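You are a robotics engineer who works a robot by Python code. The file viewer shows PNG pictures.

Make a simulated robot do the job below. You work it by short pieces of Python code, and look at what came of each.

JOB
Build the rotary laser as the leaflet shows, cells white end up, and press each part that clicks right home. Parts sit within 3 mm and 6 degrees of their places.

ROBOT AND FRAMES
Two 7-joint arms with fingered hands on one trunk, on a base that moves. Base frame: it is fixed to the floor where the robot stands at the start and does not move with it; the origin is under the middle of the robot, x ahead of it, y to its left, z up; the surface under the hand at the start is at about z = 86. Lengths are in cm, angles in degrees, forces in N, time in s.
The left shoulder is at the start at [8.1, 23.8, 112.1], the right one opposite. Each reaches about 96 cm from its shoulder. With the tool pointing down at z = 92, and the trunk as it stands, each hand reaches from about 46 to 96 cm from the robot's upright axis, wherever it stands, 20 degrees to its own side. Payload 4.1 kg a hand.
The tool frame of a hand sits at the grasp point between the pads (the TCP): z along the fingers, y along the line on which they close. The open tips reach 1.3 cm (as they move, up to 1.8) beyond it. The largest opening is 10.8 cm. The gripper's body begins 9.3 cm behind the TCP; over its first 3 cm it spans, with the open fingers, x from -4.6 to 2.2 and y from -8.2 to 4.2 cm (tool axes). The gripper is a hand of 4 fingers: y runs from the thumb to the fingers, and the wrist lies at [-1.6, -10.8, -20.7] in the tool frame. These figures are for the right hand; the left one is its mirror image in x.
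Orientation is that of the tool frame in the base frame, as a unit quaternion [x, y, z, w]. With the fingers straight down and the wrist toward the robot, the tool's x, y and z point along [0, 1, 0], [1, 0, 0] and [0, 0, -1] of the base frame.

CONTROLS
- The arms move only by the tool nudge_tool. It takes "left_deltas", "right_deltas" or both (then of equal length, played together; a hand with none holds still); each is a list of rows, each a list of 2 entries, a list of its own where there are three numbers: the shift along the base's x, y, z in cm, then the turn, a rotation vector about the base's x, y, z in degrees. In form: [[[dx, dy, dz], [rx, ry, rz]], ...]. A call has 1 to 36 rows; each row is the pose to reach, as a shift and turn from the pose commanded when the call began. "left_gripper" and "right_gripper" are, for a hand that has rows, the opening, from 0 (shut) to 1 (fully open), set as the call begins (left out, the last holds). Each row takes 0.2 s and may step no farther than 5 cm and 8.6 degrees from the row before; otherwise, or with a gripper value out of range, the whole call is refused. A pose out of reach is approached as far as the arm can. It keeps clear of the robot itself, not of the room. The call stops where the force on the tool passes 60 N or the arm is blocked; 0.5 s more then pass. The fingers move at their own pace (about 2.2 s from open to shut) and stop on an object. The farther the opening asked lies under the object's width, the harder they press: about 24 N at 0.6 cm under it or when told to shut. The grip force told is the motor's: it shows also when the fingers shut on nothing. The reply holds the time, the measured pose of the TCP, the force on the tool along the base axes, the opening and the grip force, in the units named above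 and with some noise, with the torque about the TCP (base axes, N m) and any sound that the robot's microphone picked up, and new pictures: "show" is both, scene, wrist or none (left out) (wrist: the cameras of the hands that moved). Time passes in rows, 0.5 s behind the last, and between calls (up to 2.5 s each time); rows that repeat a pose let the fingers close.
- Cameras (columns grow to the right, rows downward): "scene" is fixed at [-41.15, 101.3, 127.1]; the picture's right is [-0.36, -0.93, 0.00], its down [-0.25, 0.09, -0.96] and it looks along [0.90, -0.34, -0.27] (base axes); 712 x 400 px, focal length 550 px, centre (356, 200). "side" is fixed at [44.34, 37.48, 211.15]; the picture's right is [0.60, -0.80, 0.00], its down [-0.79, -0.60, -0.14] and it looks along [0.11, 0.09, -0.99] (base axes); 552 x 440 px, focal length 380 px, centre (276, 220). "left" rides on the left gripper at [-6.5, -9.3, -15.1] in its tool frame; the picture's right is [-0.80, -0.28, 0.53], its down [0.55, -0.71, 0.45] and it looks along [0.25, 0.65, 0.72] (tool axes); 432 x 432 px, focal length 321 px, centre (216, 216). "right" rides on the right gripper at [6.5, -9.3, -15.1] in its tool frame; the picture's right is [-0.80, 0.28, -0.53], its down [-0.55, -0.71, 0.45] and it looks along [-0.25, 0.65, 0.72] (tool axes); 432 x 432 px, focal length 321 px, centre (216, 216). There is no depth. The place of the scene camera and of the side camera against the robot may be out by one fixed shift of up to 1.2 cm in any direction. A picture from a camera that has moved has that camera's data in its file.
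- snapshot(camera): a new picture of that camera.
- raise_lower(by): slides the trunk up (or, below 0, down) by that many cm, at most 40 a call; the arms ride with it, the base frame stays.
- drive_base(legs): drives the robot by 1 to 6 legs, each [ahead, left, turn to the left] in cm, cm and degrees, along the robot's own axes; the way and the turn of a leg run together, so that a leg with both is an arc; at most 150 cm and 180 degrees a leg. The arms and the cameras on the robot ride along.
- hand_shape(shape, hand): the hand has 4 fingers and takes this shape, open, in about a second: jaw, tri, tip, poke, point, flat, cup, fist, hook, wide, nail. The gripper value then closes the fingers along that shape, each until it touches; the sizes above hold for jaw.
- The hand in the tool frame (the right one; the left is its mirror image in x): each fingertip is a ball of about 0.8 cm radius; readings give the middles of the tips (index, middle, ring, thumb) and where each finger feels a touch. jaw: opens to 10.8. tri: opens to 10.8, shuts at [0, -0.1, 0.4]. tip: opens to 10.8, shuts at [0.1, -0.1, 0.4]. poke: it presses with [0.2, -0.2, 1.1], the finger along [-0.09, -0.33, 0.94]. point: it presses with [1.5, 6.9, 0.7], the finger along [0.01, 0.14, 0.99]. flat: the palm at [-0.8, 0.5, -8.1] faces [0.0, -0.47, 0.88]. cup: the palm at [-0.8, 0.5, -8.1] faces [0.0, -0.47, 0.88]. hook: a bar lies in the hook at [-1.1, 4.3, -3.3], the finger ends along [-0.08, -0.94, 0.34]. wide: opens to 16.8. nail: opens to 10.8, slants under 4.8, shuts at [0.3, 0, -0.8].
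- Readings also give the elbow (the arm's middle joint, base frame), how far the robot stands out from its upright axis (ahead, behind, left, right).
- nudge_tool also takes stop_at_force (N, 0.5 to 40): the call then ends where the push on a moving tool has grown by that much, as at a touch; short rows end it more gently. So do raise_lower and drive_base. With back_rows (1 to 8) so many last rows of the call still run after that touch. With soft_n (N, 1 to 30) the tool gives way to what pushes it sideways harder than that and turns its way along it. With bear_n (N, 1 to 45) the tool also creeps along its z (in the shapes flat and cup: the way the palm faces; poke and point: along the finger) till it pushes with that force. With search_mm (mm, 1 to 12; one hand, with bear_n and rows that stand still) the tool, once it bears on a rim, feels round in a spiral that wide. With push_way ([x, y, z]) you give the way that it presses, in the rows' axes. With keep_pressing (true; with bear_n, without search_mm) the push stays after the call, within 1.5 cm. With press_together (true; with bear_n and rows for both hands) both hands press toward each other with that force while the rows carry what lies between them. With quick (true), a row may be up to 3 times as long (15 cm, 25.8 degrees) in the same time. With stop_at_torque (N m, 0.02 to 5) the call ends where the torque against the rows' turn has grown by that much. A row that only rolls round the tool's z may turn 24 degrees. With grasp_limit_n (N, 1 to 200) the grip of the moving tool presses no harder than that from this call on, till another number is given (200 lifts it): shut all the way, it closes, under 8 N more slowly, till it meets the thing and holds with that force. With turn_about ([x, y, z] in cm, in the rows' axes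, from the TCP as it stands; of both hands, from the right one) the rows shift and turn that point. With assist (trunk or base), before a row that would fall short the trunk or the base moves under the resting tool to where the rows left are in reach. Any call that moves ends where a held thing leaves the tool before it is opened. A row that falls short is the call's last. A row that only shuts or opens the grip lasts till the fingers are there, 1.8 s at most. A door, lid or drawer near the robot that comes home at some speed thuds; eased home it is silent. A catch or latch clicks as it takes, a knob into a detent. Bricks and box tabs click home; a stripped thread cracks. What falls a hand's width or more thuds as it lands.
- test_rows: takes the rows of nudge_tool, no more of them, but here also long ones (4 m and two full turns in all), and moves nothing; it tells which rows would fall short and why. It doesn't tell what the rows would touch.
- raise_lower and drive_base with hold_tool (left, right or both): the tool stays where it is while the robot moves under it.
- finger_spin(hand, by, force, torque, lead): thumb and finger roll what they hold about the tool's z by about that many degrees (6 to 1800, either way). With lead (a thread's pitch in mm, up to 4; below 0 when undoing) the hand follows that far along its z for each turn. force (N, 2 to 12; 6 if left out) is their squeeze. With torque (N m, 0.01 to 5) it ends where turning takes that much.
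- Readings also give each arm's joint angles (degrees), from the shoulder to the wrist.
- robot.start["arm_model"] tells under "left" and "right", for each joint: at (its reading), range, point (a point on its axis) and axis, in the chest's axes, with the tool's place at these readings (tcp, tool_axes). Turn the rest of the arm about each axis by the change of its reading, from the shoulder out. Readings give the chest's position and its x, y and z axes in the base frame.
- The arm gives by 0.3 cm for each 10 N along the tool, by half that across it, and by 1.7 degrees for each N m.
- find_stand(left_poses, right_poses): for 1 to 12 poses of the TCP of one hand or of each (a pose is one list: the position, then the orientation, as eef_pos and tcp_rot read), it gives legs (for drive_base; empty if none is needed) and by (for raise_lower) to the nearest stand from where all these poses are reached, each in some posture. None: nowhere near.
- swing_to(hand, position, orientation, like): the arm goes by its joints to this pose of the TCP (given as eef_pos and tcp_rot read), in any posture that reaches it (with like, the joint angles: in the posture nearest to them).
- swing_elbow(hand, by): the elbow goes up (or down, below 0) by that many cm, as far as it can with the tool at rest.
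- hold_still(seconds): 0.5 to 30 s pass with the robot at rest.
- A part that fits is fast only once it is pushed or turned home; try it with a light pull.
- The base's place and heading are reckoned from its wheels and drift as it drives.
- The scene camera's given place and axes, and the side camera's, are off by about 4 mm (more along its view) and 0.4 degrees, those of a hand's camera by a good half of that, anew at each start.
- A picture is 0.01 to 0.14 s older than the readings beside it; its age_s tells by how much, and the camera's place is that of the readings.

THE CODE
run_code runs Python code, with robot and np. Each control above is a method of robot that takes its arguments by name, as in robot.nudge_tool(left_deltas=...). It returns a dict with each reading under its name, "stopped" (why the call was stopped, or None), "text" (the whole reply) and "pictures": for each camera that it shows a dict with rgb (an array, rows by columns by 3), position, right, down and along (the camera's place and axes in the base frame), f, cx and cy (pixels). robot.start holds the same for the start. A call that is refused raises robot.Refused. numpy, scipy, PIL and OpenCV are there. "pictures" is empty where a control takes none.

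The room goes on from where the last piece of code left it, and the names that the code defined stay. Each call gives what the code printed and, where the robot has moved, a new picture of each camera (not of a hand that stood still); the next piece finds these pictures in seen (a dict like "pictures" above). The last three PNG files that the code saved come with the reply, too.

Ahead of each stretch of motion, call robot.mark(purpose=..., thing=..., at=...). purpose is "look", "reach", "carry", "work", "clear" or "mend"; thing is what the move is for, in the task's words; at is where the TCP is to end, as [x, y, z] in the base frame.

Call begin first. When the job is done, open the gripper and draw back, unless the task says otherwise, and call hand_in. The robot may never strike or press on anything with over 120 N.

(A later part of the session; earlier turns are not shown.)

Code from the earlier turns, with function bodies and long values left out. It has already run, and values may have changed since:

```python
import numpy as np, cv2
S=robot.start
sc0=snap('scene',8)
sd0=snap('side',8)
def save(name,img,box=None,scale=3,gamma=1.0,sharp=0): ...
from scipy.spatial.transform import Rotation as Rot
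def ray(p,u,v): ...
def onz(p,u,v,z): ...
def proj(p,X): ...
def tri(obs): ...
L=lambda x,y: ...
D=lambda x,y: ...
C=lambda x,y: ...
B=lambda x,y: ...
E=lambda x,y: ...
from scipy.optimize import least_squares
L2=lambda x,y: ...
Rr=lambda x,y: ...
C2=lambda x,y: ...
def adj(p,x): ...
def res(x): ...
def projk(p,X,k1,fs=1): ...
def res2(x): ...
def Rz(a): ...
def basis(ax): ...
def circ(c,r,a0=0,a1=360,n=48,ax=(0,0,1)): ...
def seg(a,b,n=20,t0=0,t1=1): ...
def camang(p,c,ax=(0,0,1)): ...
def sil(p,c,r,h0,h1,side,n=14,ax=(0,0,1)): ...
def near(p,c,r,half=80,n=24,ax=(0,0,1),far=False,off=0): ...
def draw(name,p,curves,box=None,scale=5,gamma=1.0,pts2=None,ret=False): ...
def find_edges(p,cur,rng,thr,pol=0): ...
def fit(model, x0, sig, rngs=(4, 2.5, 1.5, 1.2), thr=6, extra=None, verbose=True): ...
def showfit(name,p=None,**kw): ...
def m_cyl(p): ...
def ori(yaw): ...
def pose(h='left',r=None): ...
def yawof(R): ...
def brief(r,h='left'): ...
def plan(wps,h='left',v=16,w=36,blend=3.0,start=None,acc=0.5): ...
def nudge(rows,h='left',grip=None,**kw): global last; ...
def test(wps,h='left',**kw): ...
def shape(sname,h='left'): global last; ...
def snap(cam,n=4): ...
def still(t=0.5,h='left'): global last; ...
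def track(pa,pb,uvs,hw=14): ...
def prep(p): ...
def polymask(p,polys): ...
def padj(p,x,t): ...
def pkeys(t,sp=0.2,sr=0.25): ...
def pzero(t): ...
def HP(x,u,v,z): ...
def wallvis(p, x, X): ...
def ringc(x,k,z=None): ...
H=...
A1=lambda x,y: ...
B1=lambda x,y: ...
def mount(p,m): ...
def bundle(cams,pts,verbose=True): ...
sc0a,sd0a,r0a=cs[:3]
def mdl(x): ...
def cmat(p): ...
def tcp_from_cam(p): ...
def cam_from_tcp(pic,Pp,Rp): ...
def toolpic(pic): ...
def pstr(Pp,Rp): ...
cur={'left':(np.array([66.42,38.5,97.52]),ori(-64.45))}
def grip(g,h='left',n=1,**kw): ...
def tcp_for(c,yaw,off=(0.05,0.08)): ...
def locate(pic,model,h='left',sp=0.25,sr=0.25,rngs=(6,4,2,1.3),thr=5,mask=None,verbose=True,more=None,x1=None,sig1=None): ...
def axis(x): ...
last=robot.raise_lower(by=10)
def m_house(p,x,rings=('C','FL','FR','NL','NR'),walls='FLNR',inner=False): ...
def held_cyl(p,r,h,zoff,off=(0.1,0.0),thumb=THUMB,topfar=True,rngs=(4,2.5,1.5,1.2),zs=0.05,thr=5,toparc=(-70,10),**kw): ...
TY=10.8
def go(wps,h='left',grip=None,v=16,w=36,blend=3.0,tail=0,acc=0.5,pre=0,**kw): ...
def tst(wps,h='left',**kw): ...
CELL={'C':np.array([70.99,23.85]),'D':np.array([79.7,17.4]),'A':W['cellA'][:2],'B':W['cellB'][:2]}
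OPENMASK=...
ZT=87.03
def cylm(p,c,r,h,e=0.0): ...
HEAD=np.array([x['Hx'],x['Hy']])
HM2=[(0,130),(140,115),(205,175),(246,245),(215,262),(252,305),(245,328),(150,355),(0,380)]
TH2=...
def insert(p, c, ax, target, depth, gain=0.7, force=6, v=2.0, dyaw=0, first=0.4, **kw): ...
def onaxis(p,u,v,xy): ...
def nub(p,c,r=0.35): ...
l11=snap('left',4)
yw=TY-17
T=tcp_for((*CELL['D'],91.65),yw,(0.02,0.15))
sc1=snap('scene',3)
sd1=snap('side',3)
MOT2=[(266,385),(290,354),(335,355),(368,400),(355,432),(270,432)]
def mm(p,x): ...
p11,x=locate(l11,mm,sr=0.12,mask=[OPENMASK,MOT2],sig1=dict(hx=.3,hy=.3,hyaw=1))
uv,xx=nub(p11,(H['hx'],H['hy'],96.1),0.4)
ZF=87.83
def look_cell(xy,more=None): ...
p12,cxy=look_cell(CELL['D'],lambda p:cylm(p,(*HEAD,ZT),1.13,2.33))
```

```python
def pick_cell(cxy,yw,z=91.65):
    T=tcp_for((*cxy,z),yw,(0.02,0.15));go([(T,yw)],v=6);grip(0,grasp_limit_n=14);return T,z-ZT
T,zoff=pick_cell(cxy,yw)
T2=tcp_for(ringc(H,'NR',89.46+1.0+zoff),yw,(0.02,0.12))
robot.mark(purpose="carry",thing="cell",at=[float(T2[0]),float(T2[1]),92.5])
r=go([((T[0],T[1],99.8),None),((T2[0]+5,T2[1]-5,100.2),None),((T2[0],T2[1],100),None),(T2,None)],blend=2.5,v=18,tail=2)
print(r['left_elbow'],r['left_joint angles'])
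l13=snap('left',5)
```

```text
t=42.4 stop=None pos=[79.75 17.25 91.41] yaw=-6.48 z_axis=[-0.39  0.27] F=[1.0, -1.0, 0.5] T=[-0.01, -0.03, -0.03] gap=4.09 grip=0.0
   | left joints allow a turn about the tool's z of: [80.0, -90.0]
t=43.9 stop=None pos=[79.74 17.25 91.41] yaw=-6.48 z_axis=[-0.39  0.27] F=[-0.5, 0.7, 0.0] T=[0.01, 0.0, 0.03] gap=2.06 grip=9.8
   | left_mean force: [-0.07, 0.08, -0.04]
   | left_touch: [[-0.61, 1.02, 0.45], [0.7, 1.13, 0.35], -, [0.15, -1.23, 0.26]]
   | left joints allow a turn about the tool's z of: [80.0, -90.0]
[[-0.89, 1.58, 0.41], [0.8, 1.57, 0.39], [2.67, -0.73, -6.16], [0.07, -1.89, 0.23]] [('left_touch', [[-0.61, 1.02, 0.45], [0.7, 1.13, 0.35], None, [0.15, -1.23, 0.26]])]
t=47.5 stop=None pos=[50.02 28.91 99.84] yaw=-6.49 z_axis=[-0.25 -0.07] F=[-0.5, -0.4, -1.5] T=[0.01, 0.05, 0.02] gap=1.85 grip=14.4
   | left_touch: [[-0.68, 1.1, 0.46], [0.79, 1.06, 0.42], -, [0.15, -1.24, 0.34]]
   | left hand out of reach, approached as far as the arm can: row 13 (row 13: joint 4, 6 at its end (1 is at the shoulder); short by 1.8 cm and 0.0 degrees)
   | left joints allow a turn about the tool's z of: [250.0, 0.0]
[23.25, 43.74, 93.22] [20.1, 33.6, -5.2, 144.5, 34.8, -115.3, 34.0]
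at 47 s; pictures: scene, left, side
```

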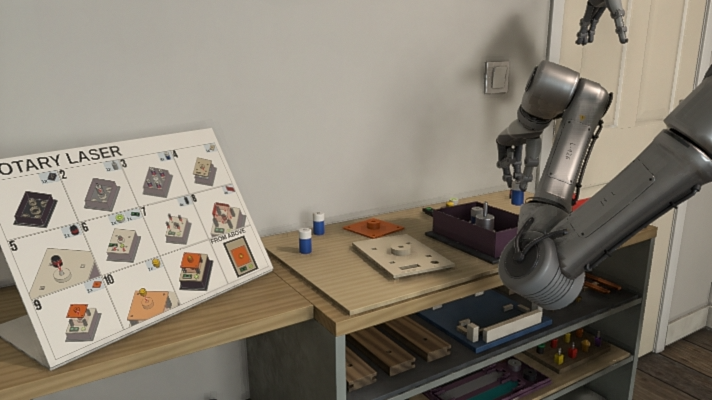

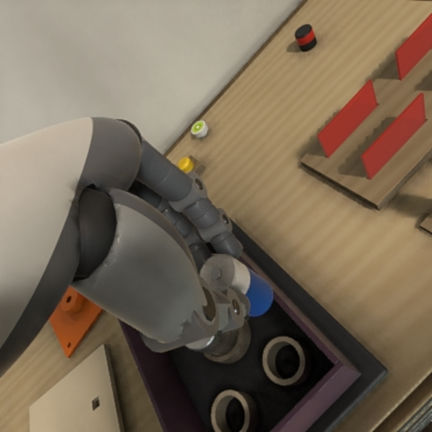

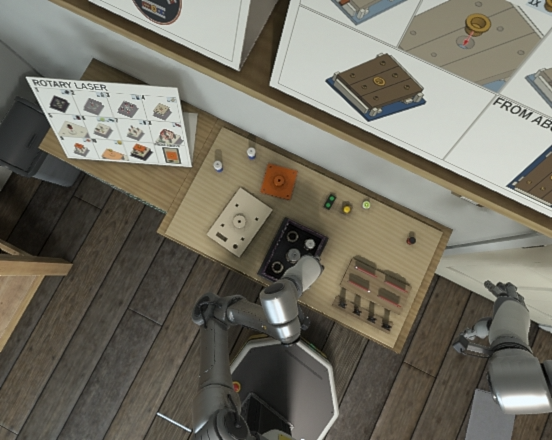

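```python
cur['left']=pose();cur['left']=(cur['left'][0]+[-0.1,0.05,0.2],ori(-6.3))
AM=S['arm_model']
def fk(q,h='left',chest=None):
    m=AM[h];ch=np.array(last['chest position'] if chest is None else chest)
    R=np.eye(3);t=np.zeros(3);ptsj=[]
    for i in range(7):
        a=np.array(m['axis'][i]);p=np.array(m['point'][i]);ptsj.append(R@p+t+ch)
        Ri=Rot.from_rotvec(a/np.linalg.norm(a)*np.radians(q[i]-m['at'][i])).as_matrix()
        t=t+R@(p-Ri@p);R=R@Ri
    return R@np.array(m['tcp'])+t+ch,Rot.from_matrix(R@np.array(m['tool_axes']).T),np.array(ptsj)
q=last['left_joint angles'];a,b,c=fk(q);print(pstr(a,b),c[3])
def ik(Pt,Rt,q0,ez=None,h='left',chest=None):
    def f(q):
        a,b,c=fk(q,h,chest);r=list(a-Pt)+list(np.degrees((b*Rt.inv()).as_rotvec())*0.5)
        if ez is not None:r.append((c[3,2]-ez)*0.3)
        return np.r_[r,(q-q0)*1e-4]
    so=least_squares(f,np.array(q0,float));return so.x,np.linalg.norm(so.fun[:-7])
RG=np.array(AM['left']['range'])
def scan(Pt,yw,chest=None,ezs=(100,106,112,118,124,130),q0=(28,90,0,120,80,-80,20)):
    for ez in ezs:
        q,e=ik(np.array(Pt,float),ori(yw),q0,ez,chest=chest)
        mg=np.minimum(q-RG[:,0],RG[:,1]-q)
        print('  ez',ez,np.round(q),'err',round(e,1),'margin',round(mg.min()),'j',mg.argmin()+1,'elbow',np.round(fk(q,chest=chest)[2][3]))
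for nm,Pt,yy in(('NR',ringc(H,'NR',92.4),TY-17),('NRup',ringc(H,'NR',100),TY-17),('NL',ringc(H,'NL',92.4),TY+10),('NLup',ringc(H,'NL',100),TY+10),('B',(71.1,66.2,91.6),TY),('A',(61.1,72.1,91.6),TY)):
    print(nm);scan(Pt,yy)
```

```text
[ 49.76  28.67 100.37] yaw=-6.60 zax=[ 0.29 -0.06] [23.41 43.82 93.27]
NR
  ez 100 [  6.  56. -18. 144.  32. -86.  47.] err 0.0 margin 0 j 4 elbow [ 13.  55. 100.]
  ez 106 [  9.  66. -26. 144.  33. -78.  56.] err 0.0 margin 0 j 4 elbow [ 14.  58. 106.]
  ez 112 [ 14.  76. -36. 144.  31. -70.  65.] err 0.0 margin 0 j 4 elbow [ 15.  60. 112.]
  ez 118 [ 25.  84. -52. 144.  28. -62.  74.] err 0.0 margin 0 j 4 elbow [ 17.  61. 118.]
  ez 124 [ 45.  90. -78. 144.  22. -55.  85.] err 0.0 margin 0 j 4 elbow [ 19.  61. 124.]
  ez 130 [  77.   91. -116.  142.   13.  -48.   98.] err 0.0 margin 2 j 4 elbow [ 22.  59. 130.]
NRup
  ez 100 [  14.   52.   -8.  148.   44. -101.   46.] err 0.0 margin -4 j 4 elbow [ 18.  53. 100.]
  ez 106 [ 14.  64. -13. 148.  46. -91.  53.] err 0.0 margin -4 j 4 elbow [ 17.  57. 106.]
  ez 112 [ 16.  74. -20. 148.  47. -81.  60.] err 0.0 margin -4 j 4 elbow [ 16.  60. 112.]
  ez 118 [ 21.  83. -30. 148.  45. -73.  66.] err 0.0 margin -4 j 4 elbow [ 16.  61. 118.]
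  ez 124 [ 32.  91. -46. 149.  43. -64.  73.] err 0.0 margin -5 j 4 elbow [ 17.  61. 124.]
  ez 130 [ 61.  97. -82. 149.  37. -55.  81.] err 0.0 margin -5 j 4 elbow [ 17.  60. 130.]
NL
  ez 100 [  3.  56. -17. 143.  23. -97.  67.] err 0.0 margin 1 j 4 elbow [ 12.  55. 100.]
  ez 106 [  5.  67. -24. 144.  25. -91.  77.] err 0.0 margin 0 j 4 elbow [ 12.  58. 106.]
  ez 112 [ 10.  76. -33. 144.  26. -84.  86.] err 0.0 margin 0 j 4 elbow [ 14.  60. 112.]
  ez 118 [ 19.  85. -47. 145.  26. -78.  95.] err 0.0 margin -1 j 4 elbow [ 15.  61. 118.]
  ez 124 [ 39.  92. -73. 145.  23. -71. 105.] err 0.0 margin -1 j 4 elbow [ 17.  61. 124.]
  ez 130 [  74.   93. -115.  144.   17.  -64.  116.] err 0.0 margin 0 j 4 elbow [ 20.  60. 130.]
NLup
  ez 100 [  11.   53.   -7.  148.   34. -112.   64.] err 0.0 margin -4 j 4 elbow [ 17.  54. 100.]
  ez 106 [  11.   65.  -12.  148.   38. -103.   73.] err 0.0 margin -4 j 4 elbow [ 15.  58. 106.]
  ez 112 [ 12.  75. -18. 149.  40. -95.  81.] err 0.0 margin -5 j 4 elbow [ 15.  60. 112.]
  ez 118 [ 15.  84. -26. 149.  41. -87.  88.] err 0.0 margin -5 j 4 elbow [ 15.  61. 118.]
  ez 124 [ 25.  93. -40. 150.  41. -79.  95.] err 0.0 margin -6 j 4 elbow [ 15.  62. 124.]
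  ez 130 [-129.  120.  106.  143.   35.  -70.  100.] err 0.0 margin -63 j 1 elbow [ 15.  60. 130.]
B
  ez 100 [ 41.  38.  23.  59.  24. -76. -14.] err 1.1 margin 39 j 6 elbow [ 34.  45. 103.]
  ez 106 [ 37.  51.  -1.  61.  45. -68.  -0.] err 0.0 margin 47 j 6 elbow [ 30.  51. 106.]
  ez 112 [ 39.  65. -29.  64.  64. -54.  11.] err 0.0 margin 61 j 6 elbow [ 27.  55. 112.]
  ez 118 [ 49.  73. -57.  65.  78. -42.  17.] err 0.0 margin 63 j 4 elbow [ 27.  57. 118.]
  ez 124 [ 66.  76. -90.  66.  94. -29.  19.] err 0.0 margin 57 j 3 elbow [ 29.  56. 124.]
  ez 130 [  89.   68. -134.   60.  142.  -18.   -6.] err 0.0 margin 13 j 3 elbow [ 35.  51. 130.]
A
  ez 100 [ 32.  40.  35.  69.  27. -84. -22.] err 0.2 margin 31 j 6 elbow [ 29.  48. 101.]
  ez 106 [ 20.  60.   4.  73.  56. -67.  -0.] err 0.0 margin 48 j 6 elbow [ 20.  56. 106.]
  ez 112 [ 19.  72. -14.  75.  69. -54.   7.] err 0.0 margin 61 j 6 elbow [ 18.  59. 112.]
  ez 118 [ 26.  82. -35.  76.  80. -42.  12.] err 0.0 margin 65 j 2 elbow [ 18.  61. 118.]
  ez 124 [-122.  135.   79.   45.  -23.   29.  136.] err 0.0 margin -56 j 1 elbow [ 22.  57. 124.]
  ez 130 [-92. 141.  22.  61.  43.  21.  97.] err 0.0 margin -26 j 1 elbow [ 27.  54. 130.]
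at 47 s; pictures: none, as the robot has not moved
```

```python
hp=lambda u,v,z:HP(H,u,v,z)
KEY={'NR':(ringc(H,'NR',92.4),TY-17),'NRup':(ringc(H,'NR',100),TY-17),'NL':(ringc(H,'NL',92.4),TY+10),'NLup':(ringc(H,'NL',100),TY+10),'FL':(ringc(H,'FL',92.4),TY-55),
'B':((71.1,66.2,91.6),TY+15),'A':((61.1,72.1,91.6),TY+10),'head':((79.4,7.35,88.5),-10),'vial':((80.3,26,88),0),'roof':((69.4,53.6,88.7),10),'keyP':((73.8,36,88),7),'keyP2':((73.8,36,88),-83),
'key':(hp(-7.3,2,94.5),TY),'keyup':(hp(-7.3,2,99),TY),'key2':(hp(-7.3,2,94.5),TY-90),'paneN':(hp(-4,0,102),TY),'paneL':(hp(0,4,97),TY-90),'paneP':((64,3.6,91),TY),'p4':((51.9,-0.4,91.5),TY),'p4b':((51.9,-0.4,91.5),TY-90),'postN':(hp(-4,-4,101),TY),'top':(hp(0,0,104),TY-30)}
def best(Pt,yw,chest):
    out=[]
    for dz in(-16,-10,-4):
        q,e=ik(np.array(Pt,float),ori(yw),(28,70,-20,100,50,-70,20),chest[2]+dz,chest=chest)
        mg=np.minimum(q-RG[:,0],RG[:,1]-q);out.append((mg.min() if e<1 else -99,mg.argmin()+1))
    return max(out)
for ch in([0.4,0,121.8],[0.4,0,131.8],[-4.6,0,121.8],[-7.6,0,121.8],[-5.6,0,126.8]):
    print(ch,' '.join(f"{k}:{best(*KEY[k],ch)[0]:.0f}" for k in KEY))
```

```text
[0.4, 0, 121.8] NR:0 NRup:-4 NL:0 NLup:-4 FL:30 B:67 A:65 head:57 vial:61 roof:56 keyP:51 keyP2:39 key:-4 keyup:-7 key2:18 paneN:-3 paneL:32 paneP:31 p4:16 p4b:22 postN:-3 top:8
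[0.4, 0, 131.8] NR:11 NRup:2 NL:10 NLup:2 FL:36 B:57 A:68 head:51 vial:62 roof:66 keyP:62 keyP2:27 key:6 keyup:1 key2:23 paneN:2 paneL:36 paneP:39 p4:25 p4b:30 postN:2 top:11
[-4.6, 0, 121.8] NR:8 NRup:4 NL:8 NLup:4 FL:39 B:50 A:66 head:51 vial:61 roof:67 keyP:63 keyP2:-99 key:3 keyup:1 key2:26 paneN:5 paneL:41 paneP:36 p4:22 p4b:32 postN:5 top:17
[-7.6, 0, 121.8] NR:13 NRup:9 NL:12 NLup:9 FL:45 B:31 A:57 head:45 vial:50 roof:67 keyP:63 keyP2:-99 key:8 keyup:6 key2:31 paneN:11 paneL:42 paneP:40 p4:25 p4b:38 postN:11 top:22
[-5.6, 0, 126.8] NR:13 NRup:8 NL:13 NLup:8 FL:44 B:39 A:60 head:44 vial:51 roof:67 keyP:69 keyP2:-99 key:9 keyup:5 key2:30 paneN:9 paneL:45 paneP:45 p4:29 p4b:37 postN:9 top:19
at 47 s; pictures: none, as the robot has not moved
```

```python
print(' '.join(f"{k}:{best(*KEY[k],[0.4,0,134.8])[0]:.0f}" for k in KEY))
robot.mark(purpose="carry",thing="cell",at=[float(T2[0]),float(T2[1]),92.5])
last=robot.raise_lower(by=13,hold_tool='left');brief(last);print(last['left_elbow'],last['left_joint angles'],last['chest position'])
tst([((T2[0],T2[1],99.6),yw),(T2,None),(T2-[0,0,2.8],None)],v=14)
```

```text
NR:16 NRup:6 NL:14 NLup:5 FL:39 B:53 A:65 head:47 vial:60 roof:70 keyP:65 keyP2:-99 key:10 keyup:4 key2:25 paneN:5 paneL:38 paneP:42 p4:28 p4b:35 postN:5 top:13
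t=50.1 stop=None pos=[50.07 28.67 99.83] yaw=-6.49 z_axis=[-0.25 -0.07] F=[-0.3, 0.2, -1.6] T=[0.02, -0.03, 0.01] gap=1.86 grip=14.4
   | left_touch: [[-0.74, 1.12, 0.41], [0.83, 1.08, 0.4], -, [0.07, -1.26, 0.38]]
[13.37, 42.48, 101.45] [4.6, 30.5, -13.6, 135.8, 19.7, -93.4, 26.6] [0.47, 0.08, 134.65]
7 every row is in reach
at 50 s; pictures: scene, right, side
```

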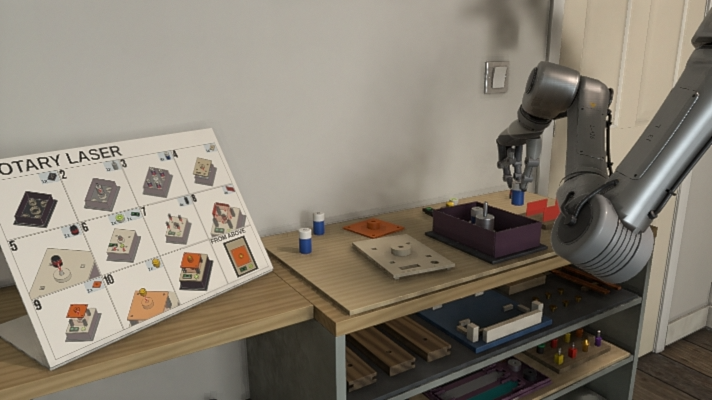

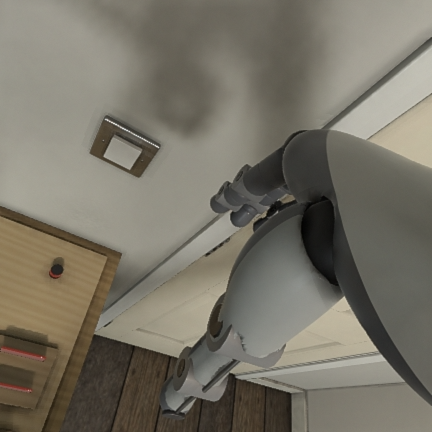

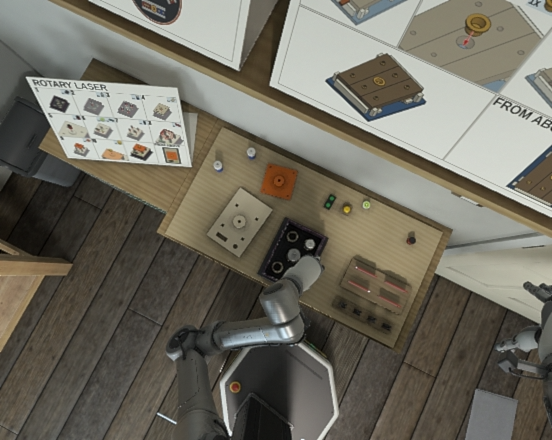

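```python
l13=snap('left',4)
CM2=[(198,250),(235,250),(278,290),(272,315),(250,322),(205,290)]
p13,x=locate(l13,lambda p,x:m_house(p,x,('NL','NR'),'LNR'),sr=0.12,mask=[HM2,CM2])
cur['left']=(tcp_from_cam(p13)[0],ori(-6.4))
r=go([((T2[0],T2[1],99.3),yw),(T2,None)],blend=1.5,v=10,tail=2);print(r['left_elbow'],r['left_joint angles'])
l14=snap('left',5)
p14,x=locate(l14,lambda p,x:m_house(p,x,('NL','NR'),'LNR'),sr=0.12,mask=[HM2,CM2]);showfit('a.png',box=(110,130,432,432),scale=3.5,gamma=0.7)
x,c=held_cyl(p14,1.28,4.74,zoff,off=(0,0.1),thumb=TH2,toparc=(-70,60));showfit('b.png',gamma=0.7);print(ringc(H,'NR')-c)
```

```text
Kx=0.010(0.048) Ky=-0.088(0.039) Kz=-0.200(0.043) Ka=-0.017(0.095) Kb=-0.022(0.105) Kc=-0.167(0.060)
n 188 med|r| 0.08
vision TCP [49.95 28.84 99.84] yaw=-6.47 zax=[ 0.02 -0.02]  | cur [ 49.92  28.96 100.04] yaw=-6.30 zax=[0. 0.]
t=52.4 stop=None pos=[47.62 31.   95.1 ] yaw=-6.16 z_axis=[-0.18 -0.31] F=[-0.2, -0.3, -0.8] T=[0.0, 0.0, 0.01] gap=1.88 grip=13.9
   | left_mean force: [-0.07, -0.2, -0.7]
   | left_touch: [[-0.75, 1.05, 0.39], [0.79, 1.13, 0.4], -, [0.1, -1.28, 0.25]]
   | left joints allow a turn about the tool's z of: [250.0, -90.0]
[7.44, 42.73, 101.12] [-3.7, 30.5, -12.4, 133.8, 17.8, -84.3, 23.1]
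Kx=-0.081(0.038) Ky=0.090(0.037) Kz=-0.017(0.036) Ka=-0.089(0.103) Kb=-0.337(0.102) Kc=0.094(0.067)
n 182 med|r| 0.21
vision TCP [47.48 31.16 95.11] yaw=-6.11 zax=[ 0.34 -0.09]  | cur [47.48 31.08 95.08] yaw=-6.20 zax=[0. 0.]
a.png box (110, 130, 432, 432) scale 3.5
x=47.642(0.033) y=31.228(0.023) z=90.506(0.049) tx=1.549(0.739) ty=0.321(0.315) r=1.289(0.013)
n 47 med|r| 0.2
bottom in tool [0.09 0.13 4.61] grip-level centre in tool [0.12 0.27 0.34]
b.png box (184, 237, 288, 331) scale 10.577
[-0.04 -0.14 -1.05]
at 52 s; pictures: scene, left, side, a.png, b.png
```

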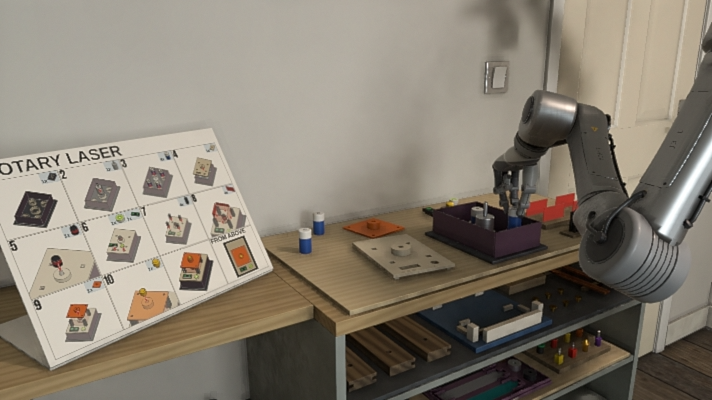

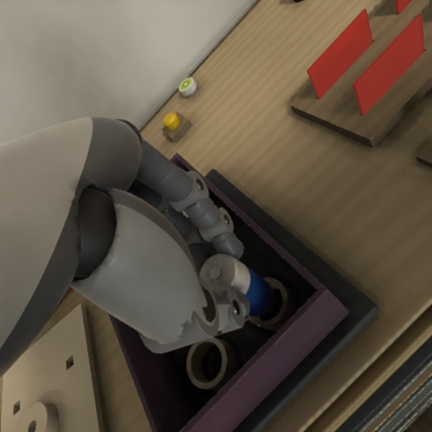

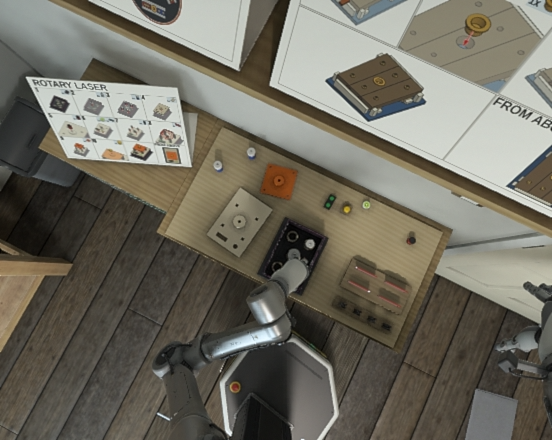

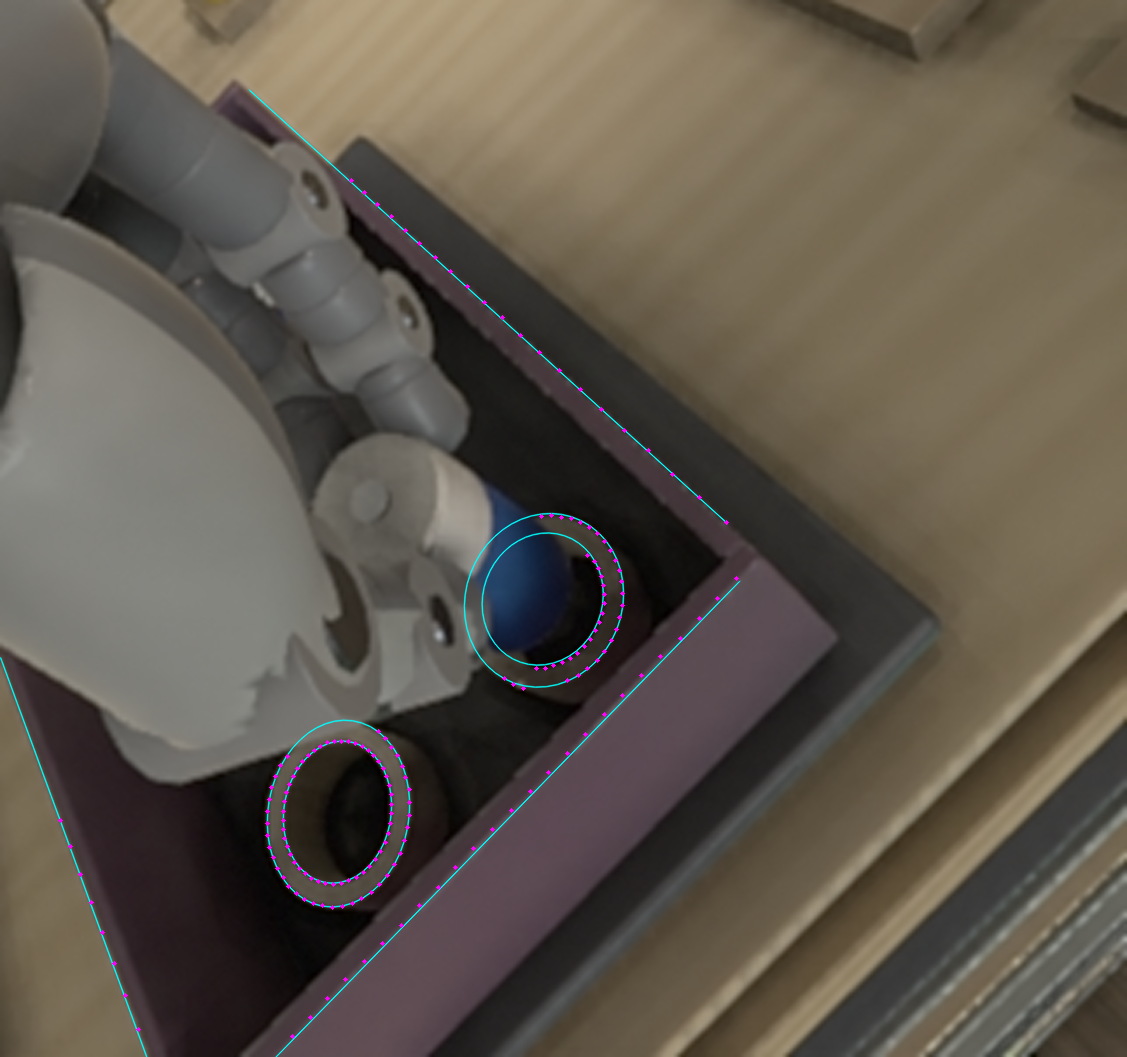

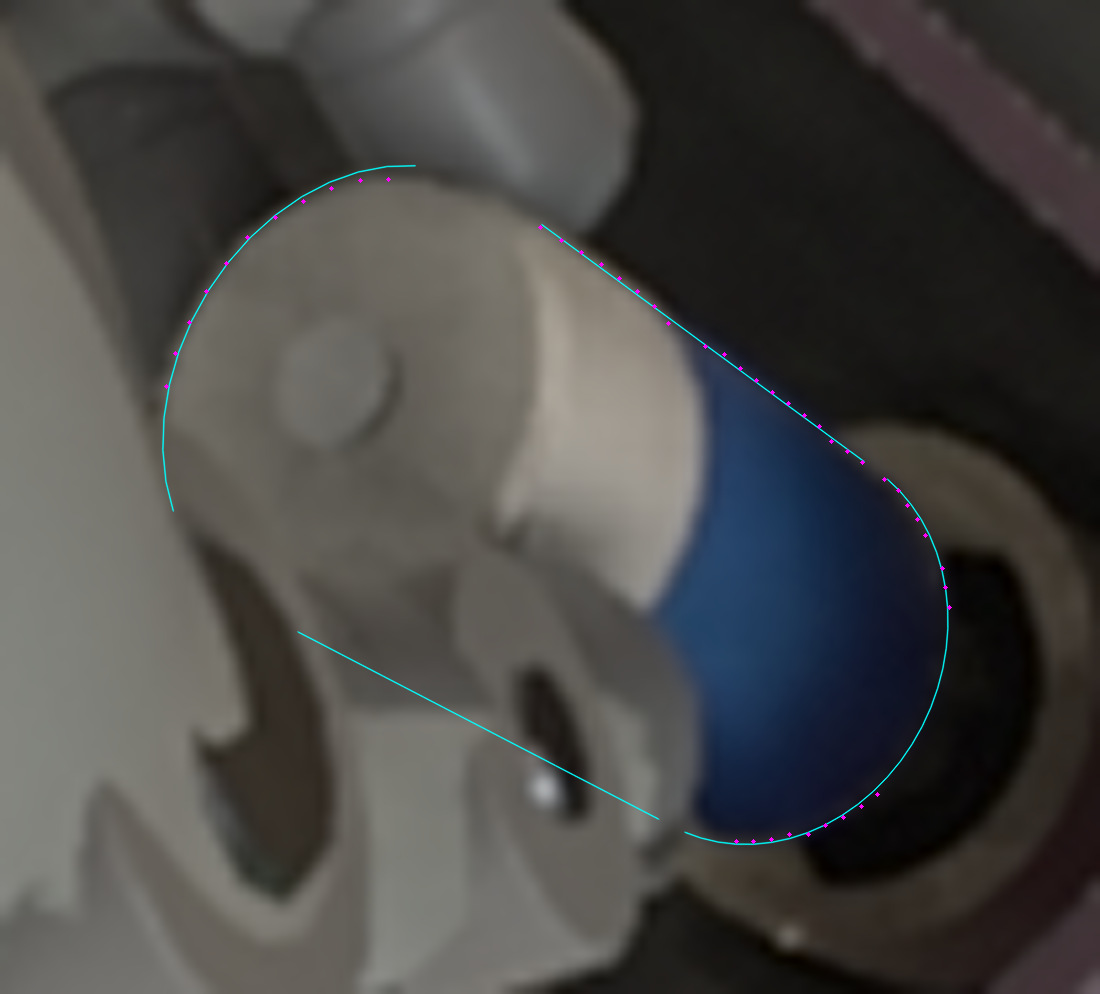

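```python
r=insert(p14,c,axis(x),ringc(H,'NR')+[-0.02,0.02,0],3.2,gain=0.4)
l15=snap('left',4)
p15,_=locate(l15,lambda p,x:m_house(p,x,('NL',),'LNR'),sr=0.12,mask=[HM2,CM2])
uv,xx=nub(p15,(*ringc(H,'NR')[:2],92.8));print(uv,onaxis(p15,*uv,ringc(H,'NR')))
```

```text
t=54.9 stop=None pos=[47.52 30.91 92.09] yaw=-6.16 z_axis=[0.41 0.06] F=[0.1, 0.1, 4.4] T=[-0.01, 0.02, -0.01] gap=1.94 grip=14.5
   | left_touch: [[-0.67, 0.95, 0.36], [0.71, 1.09, 0.38], -, [0.11, -1.33, 0.26]]
   | left joints allow a turn about the tool's z of: [250.0, -100.0]
Kx=-0.080(0.027) Ky=0.006(0.033) Kz=0.181(0.031) Ka=0.105(0.100) Kb=-0.369(0.090) Kc=-0.085(0.075)
n 101 med|r| 0.23
vision TCP [47.39 31.04 92.17] yaw=-6.29 zax=[0.99 0.23]  | cur [47.37 31.03 91.91] yaw=-6.20 zax=[0.62 0.13]
[215.14 273.09] (np.float64(92.61144623023065), np.float64(0.06518426990208157))
at 55 s; pictures: scene, left, side
```

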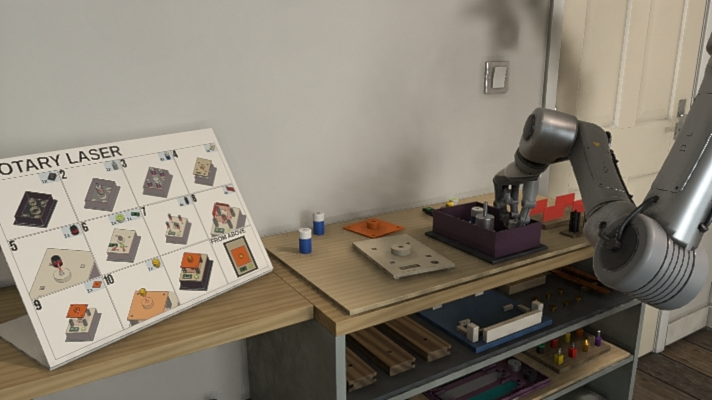

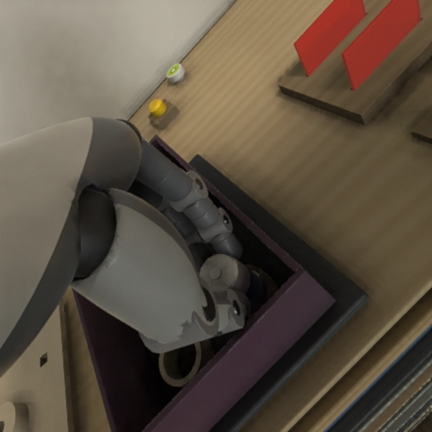

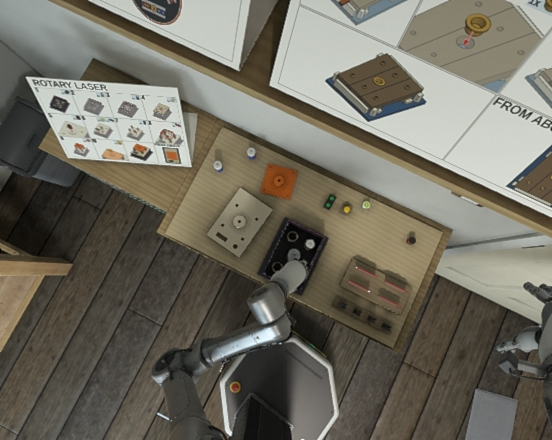

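```python
def release_up(z,gap,yaw=None,thing="cell",first=0.4,v=12):
    Pc,Rc=cur['left'];robot.mark(purpose="clear",thing=thing,at=[float(Pc[0]),float(Pc[1]),float(z)])
    Rn=ori(yawof(Rc) if yaw is None else yaw)
    rows=[[[0.,0,first*k],[0.,0,0]] for k in(0.5,1.0)]
    rest=plan([((Pc[0],Pc[1],z),Rn)],v=v,start=(Pc+[0,0,first],Rc))
    rows+=[[list(np.array(a)+[0,0,first]),b] for a,b in rest]
    rows=[[[float(t) for t in a],[float(t) for t in b]] for a,b in rows]
    r=nudge(rows,'left',gap);cur['left']=(np.array([Pc[0],Pc[1],z]),Rn) if not r['stopped'] else pose();return r
cur['left']=(np.array([47.4,31.02,92.0]),cur['left'][1])
release_up(98.2,2.75)
yw=TY+10;T=tcp_for((*CELL['A'],91.65),yw,(0.05,0.15))
wp=[((49,42,99),TY-5),((T[0]-2,T[1]-5,98),yw),((T[0],T[1],94.6),yw)]
tst(wp+[(T,None)])
```

```text
t=56.8 stop=None pos=[47.49 30.98 98.16] yaw=-6.16 z_axis=[-0.08  0.09] F=[-0.5, 0.4, -0.8] T=[0.04, -0.01, -0.02] gap=2.79 grip=0.2
   | left joints allow a turn about the tool's z of: [250.0, -80.0]
14 every row is in reach
at 57 s; pictures: scene, left, side
```

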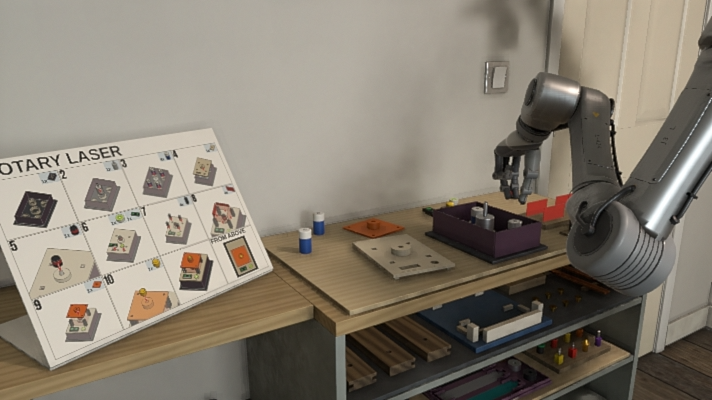

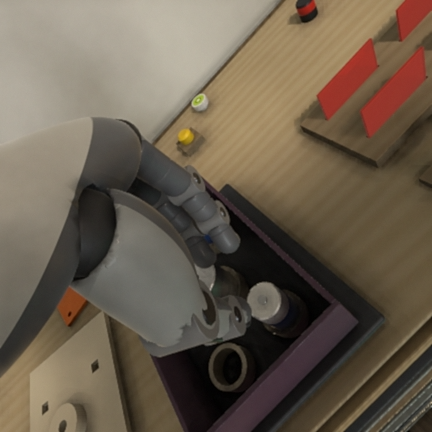

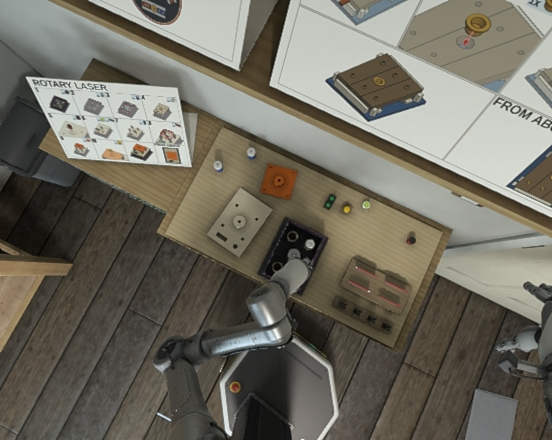

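```python
robot.mark(purpose="reach",thing="cell",at=list(map(float,T)))
r=go(wp,grip=4.3,blend=5,v=22,tail=2);print(r['left_elbow'],r['left_joint angles'])
p16,cxy=look_cell(CELL['A'])
```

```text
t=60.5 stop=None pos=[61.11 71.94 94.53] yaw=21.03 z_axis=[-0.32 -0.06] F=[-0.5, -0.4, 0.3] T=[0.03, -0.01, 0.02] gap=4.16 grip=0.0
   | left_mean force: [0.11, -0.03, -0.26]
   | left joints allow a turn about the tool's z of: [40.0, -100.0]
[20.61, 52.35, 112.09] [18.1, 48.4, 8.7, 69.5, 39.2, -62.4, 5.8]
Kx=-0.010(0.112) Ky=-0.058(0.112) Kz=0.132(0.046) Ka=-0.077(0.096) Kb=-0.047(0.094) Kc=-0.004(0.100) Cx=61.182(0.118) Cy=72.471(0.119)
n 64 med|r| 0.23
vision TCP [61.   71.93 94.73] yaw=20.80 zax=[ 0.05 -0.08]  | cur [61.   72.01 94.6 ] yaw=20.80 zax=[0. 0.]
a.png box (206, 256, 300, 340) scale 11.702
at 61 s; pictures: scene, left, side, a.png
```

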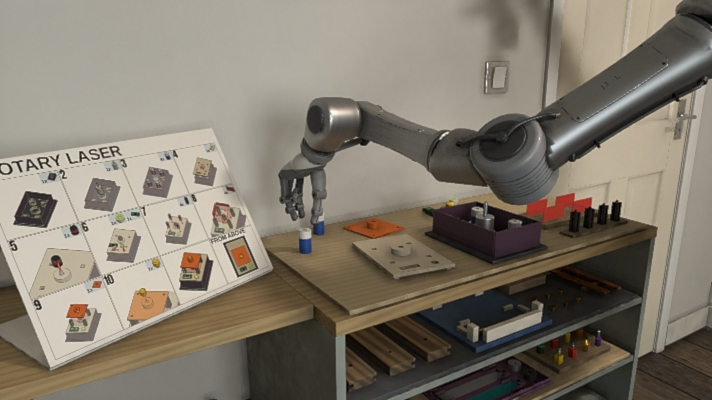

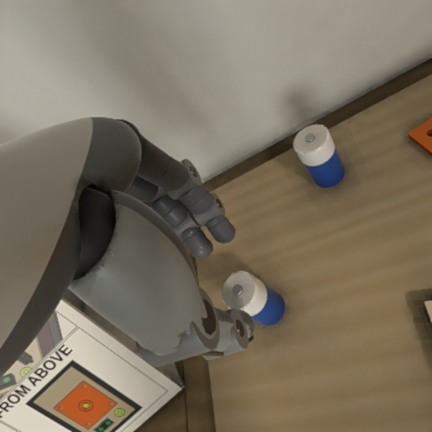

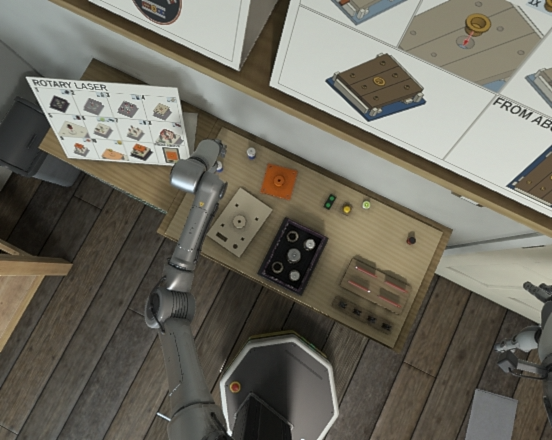

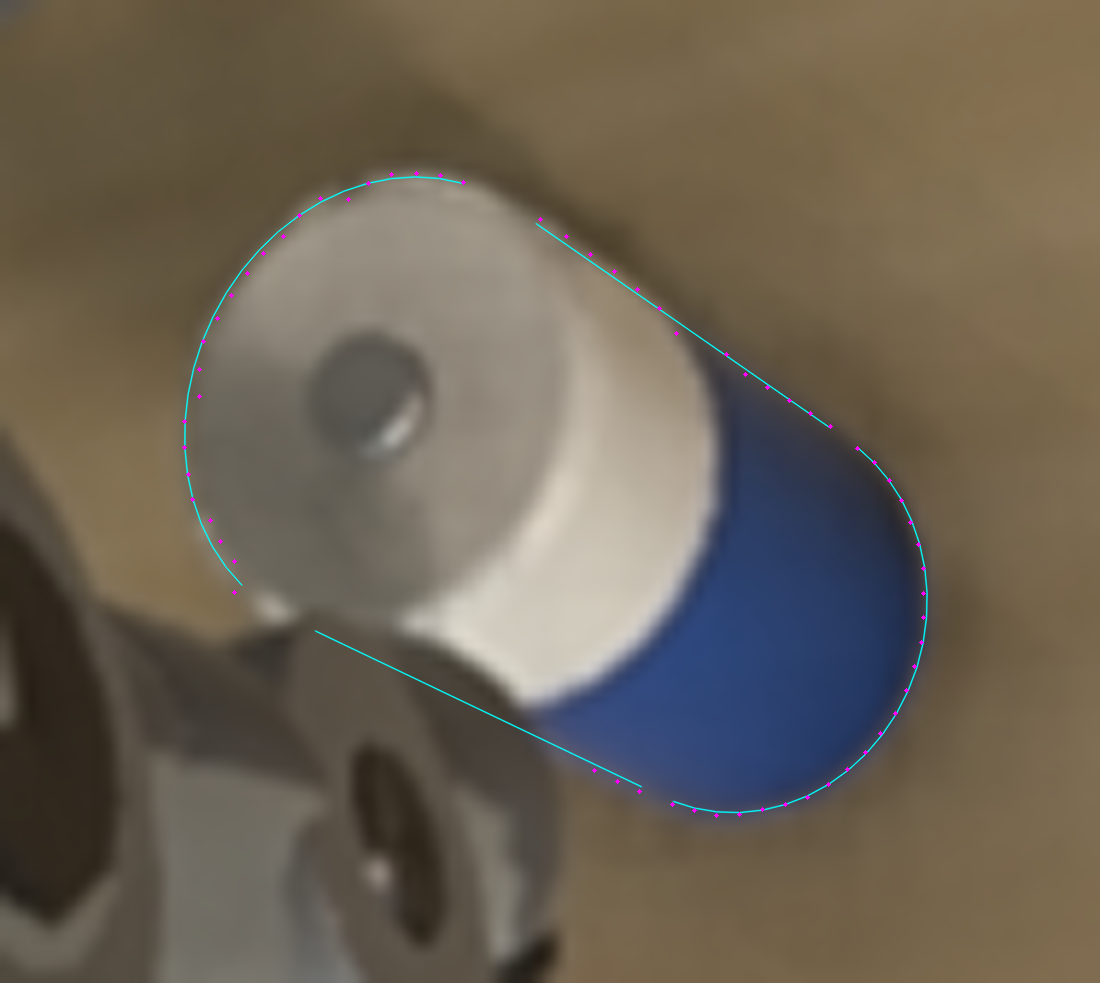

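```python
print('leaflet low right',tri([(sc0a,273,270),(sd0a,192,166),(p16,185,390)]),'top right',tri([(sc0a,212,128),(sd0a,179,87)]))
print(fk(last['left_joint angles'])[2][4:])
save('a.png',p16['rgb'],(0,290,200,432),7)
q=dict(p16);q.pop('mask',None)
xx=fit(lambda x:cylm(q,(x['x'],x['y'],ZT),1.27,4.735),dict(x=71.2,y=66.4),dict(x=.5,y=.5),rngs=(6,3,1.5));CELL['B']=np.array([xx['x'],xx['y']])
```

```text
leaflet low right (array([56.05, 80.31, 86.39]), [array([-0.6, -0.3]), array([-0.2,  0.8]), array([ 0.5, -2.6])]) top right (array([ 69.13,  88.12, 112.46]), [array([-0.2, -0.1]), array([0.1, 0.2])])
[[ 30.71  57.08 111.79]
 [ 50.2   69.32 115.85]
 [ 53.3   70.51 111.46]]
x=71.376(0.008) y=66.400(0.006)
n 76 med|r| 0.11
at 61 s; pictures: a.png
```

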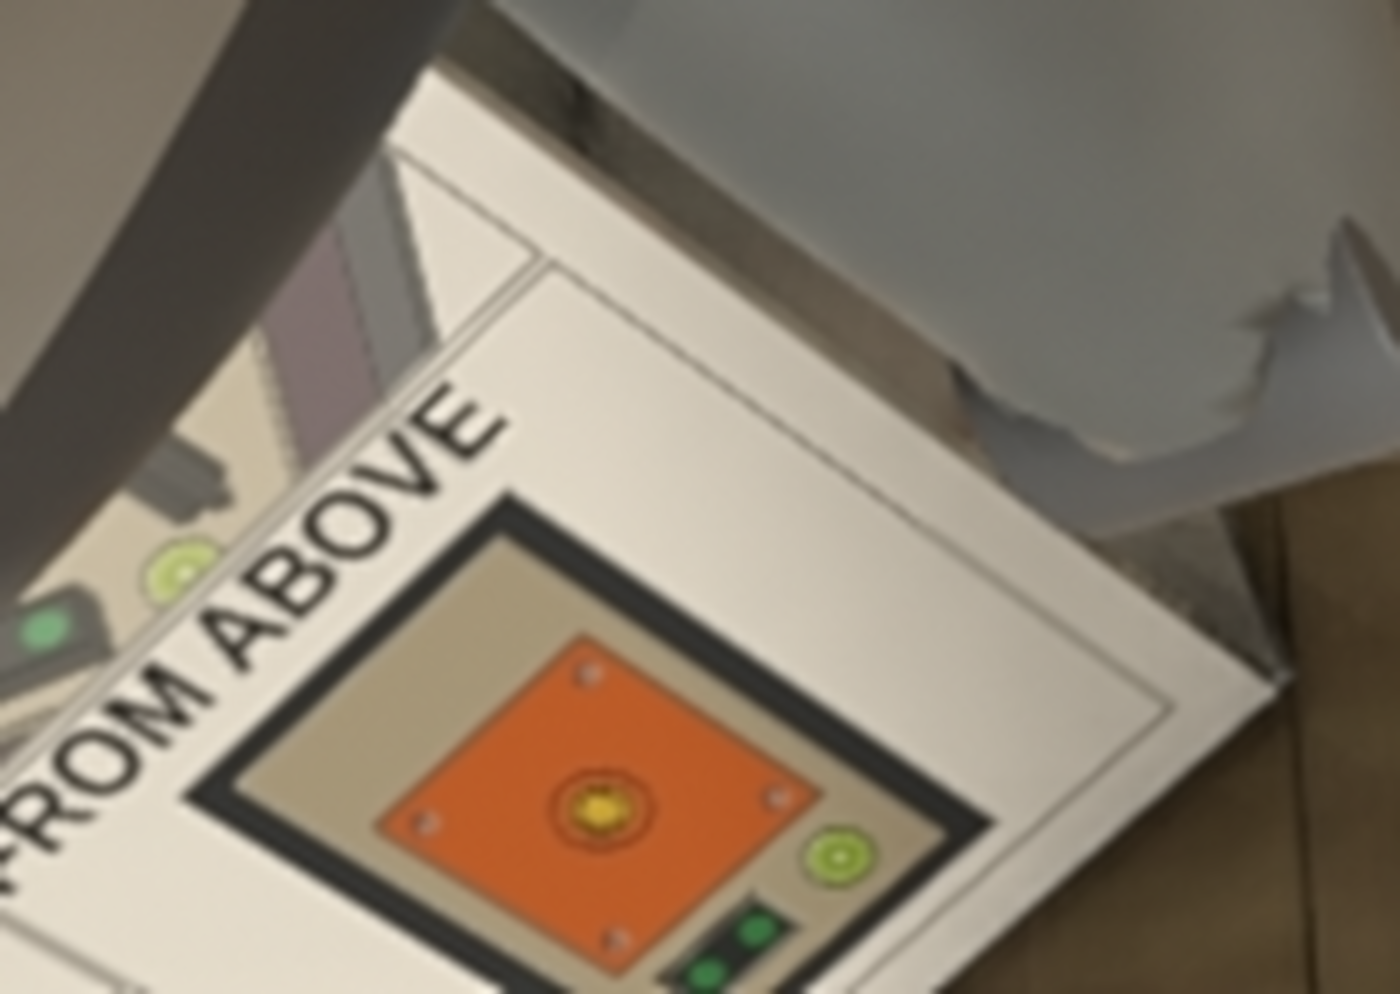

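```python
T,zoff=pick_cell(cxy,yw)
T2=tcp_for(ringc(H,'NL',89.46+1.0+zoff),yw,(0.07,0.1))
wp=[((T[0],T[1]-0.3,97),None),((T2[0]+3,T2[1]+10,99.6),None),((T2[0],T2[1],99.5),None),(T2,None)]
tst(wp+[(T2-[0,0,3],None)],blend=2.5)
```

```text
t=62.0 stop=None pos=[61.22 72.46 91.43] yaw=20.94 z_axis=[-0.32 -0.06] F=[0.3, -0.4, -0.7] T=[0.01, 0.0, -0.02] gap=4.16 grip=0.0
   | left joints allow a turn about the tool's z of: [40.0, -90.0]
t=63.5 stop=None pos=[61.23 72.45 91.43] yaw=20.94 z_axis=[-0.22 -0.12] F=[-1.0, 0.3, 0.2] T=[-0.02, -0.01, -0.01] gap=2.09 grip=9.8
   | left_mean force: [-0.01, 0.03, -0.04]
   | left_touch: [[-0.74, 1.11, 0.38], [0.54, 1.04, 0.4], -, [0.02, -1.3, 0.26]]
   | left joints allow a turn about the tool's z of: [40.0, -90.0]
[[-0.92, 1.74, 0.4], [1.05, 1.63, 0.44], [2.72, -0.78, -5.94], [0.05, -2.06, 0.34]] [('left_touch', [[-0.74, 1.11, 0.38], [0.54, 1.04, 0.4], None, [0.02, -1.3, 0.26]])]
15 every row is in reach
at 64 s; pictures: scene, left, side
```

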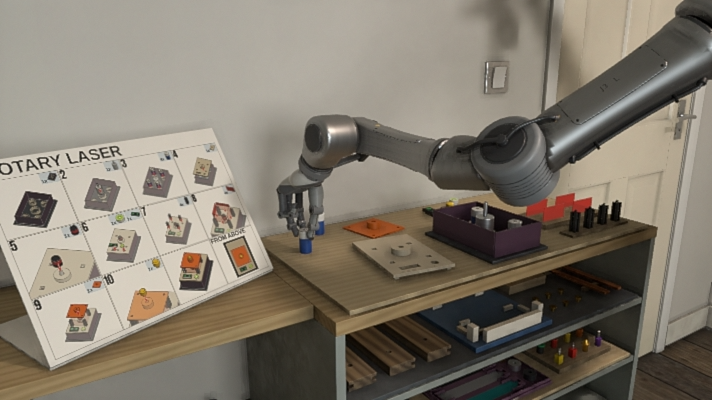

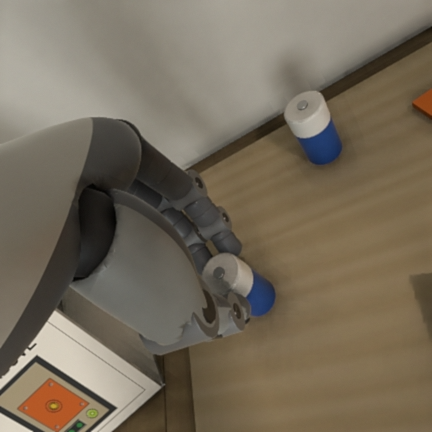

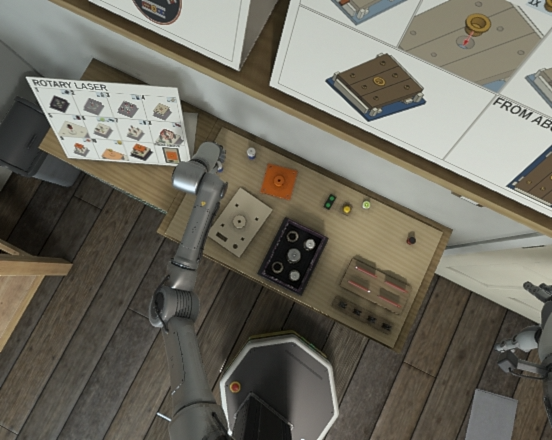

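```python
robot.mark(purpose="carry",thing="cell",at=[float(T2[0]),float(T2[1]),92.5])
r=go(wp,blend=2.5,v=20,tail=2);print(r['left_elbow'],r['left_joint angles'])
l17=snap('left',6)
def cell_in(p,k): return [(p,near(p,ringc(H,k,ZF+4.74),1.27,far=True))]
p17,x=locate(l17,lambda p,x:m_house(p,x,('NL',),'LNRF')+cell_in(p,'NR'),sr=0.12,mask=[HM2,CM2],thr=4);showfit('a.png',box=(110,100,432,432),scale=3.3,gamma=0.7)
x,c=held_cyl(p17,1.28,4.74,zoff,off=(0,0.1),thumb=TH2,toparc=(-70,60),thr=3);showfit('b.png',gamma=0.7);print(ringc(H,'NL')-c)
```

```text
t=67.4 stop=None pos=[46.43 36.66 94.77] yaw=20.94 z_axis=[-0.22 -0.12] F=[-0.3, 0.4, -0.9] T=[-0.01, -0.01, 0.0] gap=1.86 grip=14.4
   | left_mean force: [-0.01, 0.08, -0.98]
   | left_touch: [[-0.71, 1.03, 0.42], [0.74, 0.93, 0.38], -, [-0.03, -1.35, 0.37]]
   | left joints allow a turn about the tool's z of: [270.0, -80.0]
[6.15, 40.17, 100.23] [-5.7, 26.0, -9.5, 131.9, 2.4, -90.9, 39.8]
Kx=-0.184(0.015) Ky=-0.004(0.029) Kz=-0.158(0.029) Ka=-0.072(0.084) Kb=-0.054(0.057) Kc=-0.000(0.041)
n 153 med|r| 0.2
vision TCP [46.24 36.82 94.92] yaw=20.80 zax=[ 0.05 -0.07]  | cur [46.41 36.85 95.08] yaw=20.80 zax=[0. 0.]
a.png box (110, 100, 432, 432) scale 3.3
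x=46.310(0.020) y=36.807(0.029) z=90.313(0.049) tx=1.879(0.549) ty=0.145(0.455) r=1.303(0.012)
n 59 med|r| 0.19
bottom in tool [-0.03  0.05  4.6 ] grip-level centre in tool [-0.08  0.19  0.34]
b.png box (187, 236, 290, 332) scale 10.68
[ 0.17  0.14 -0.86]
at 67 s; pictures: scene, left, side, a.png, b.png
```

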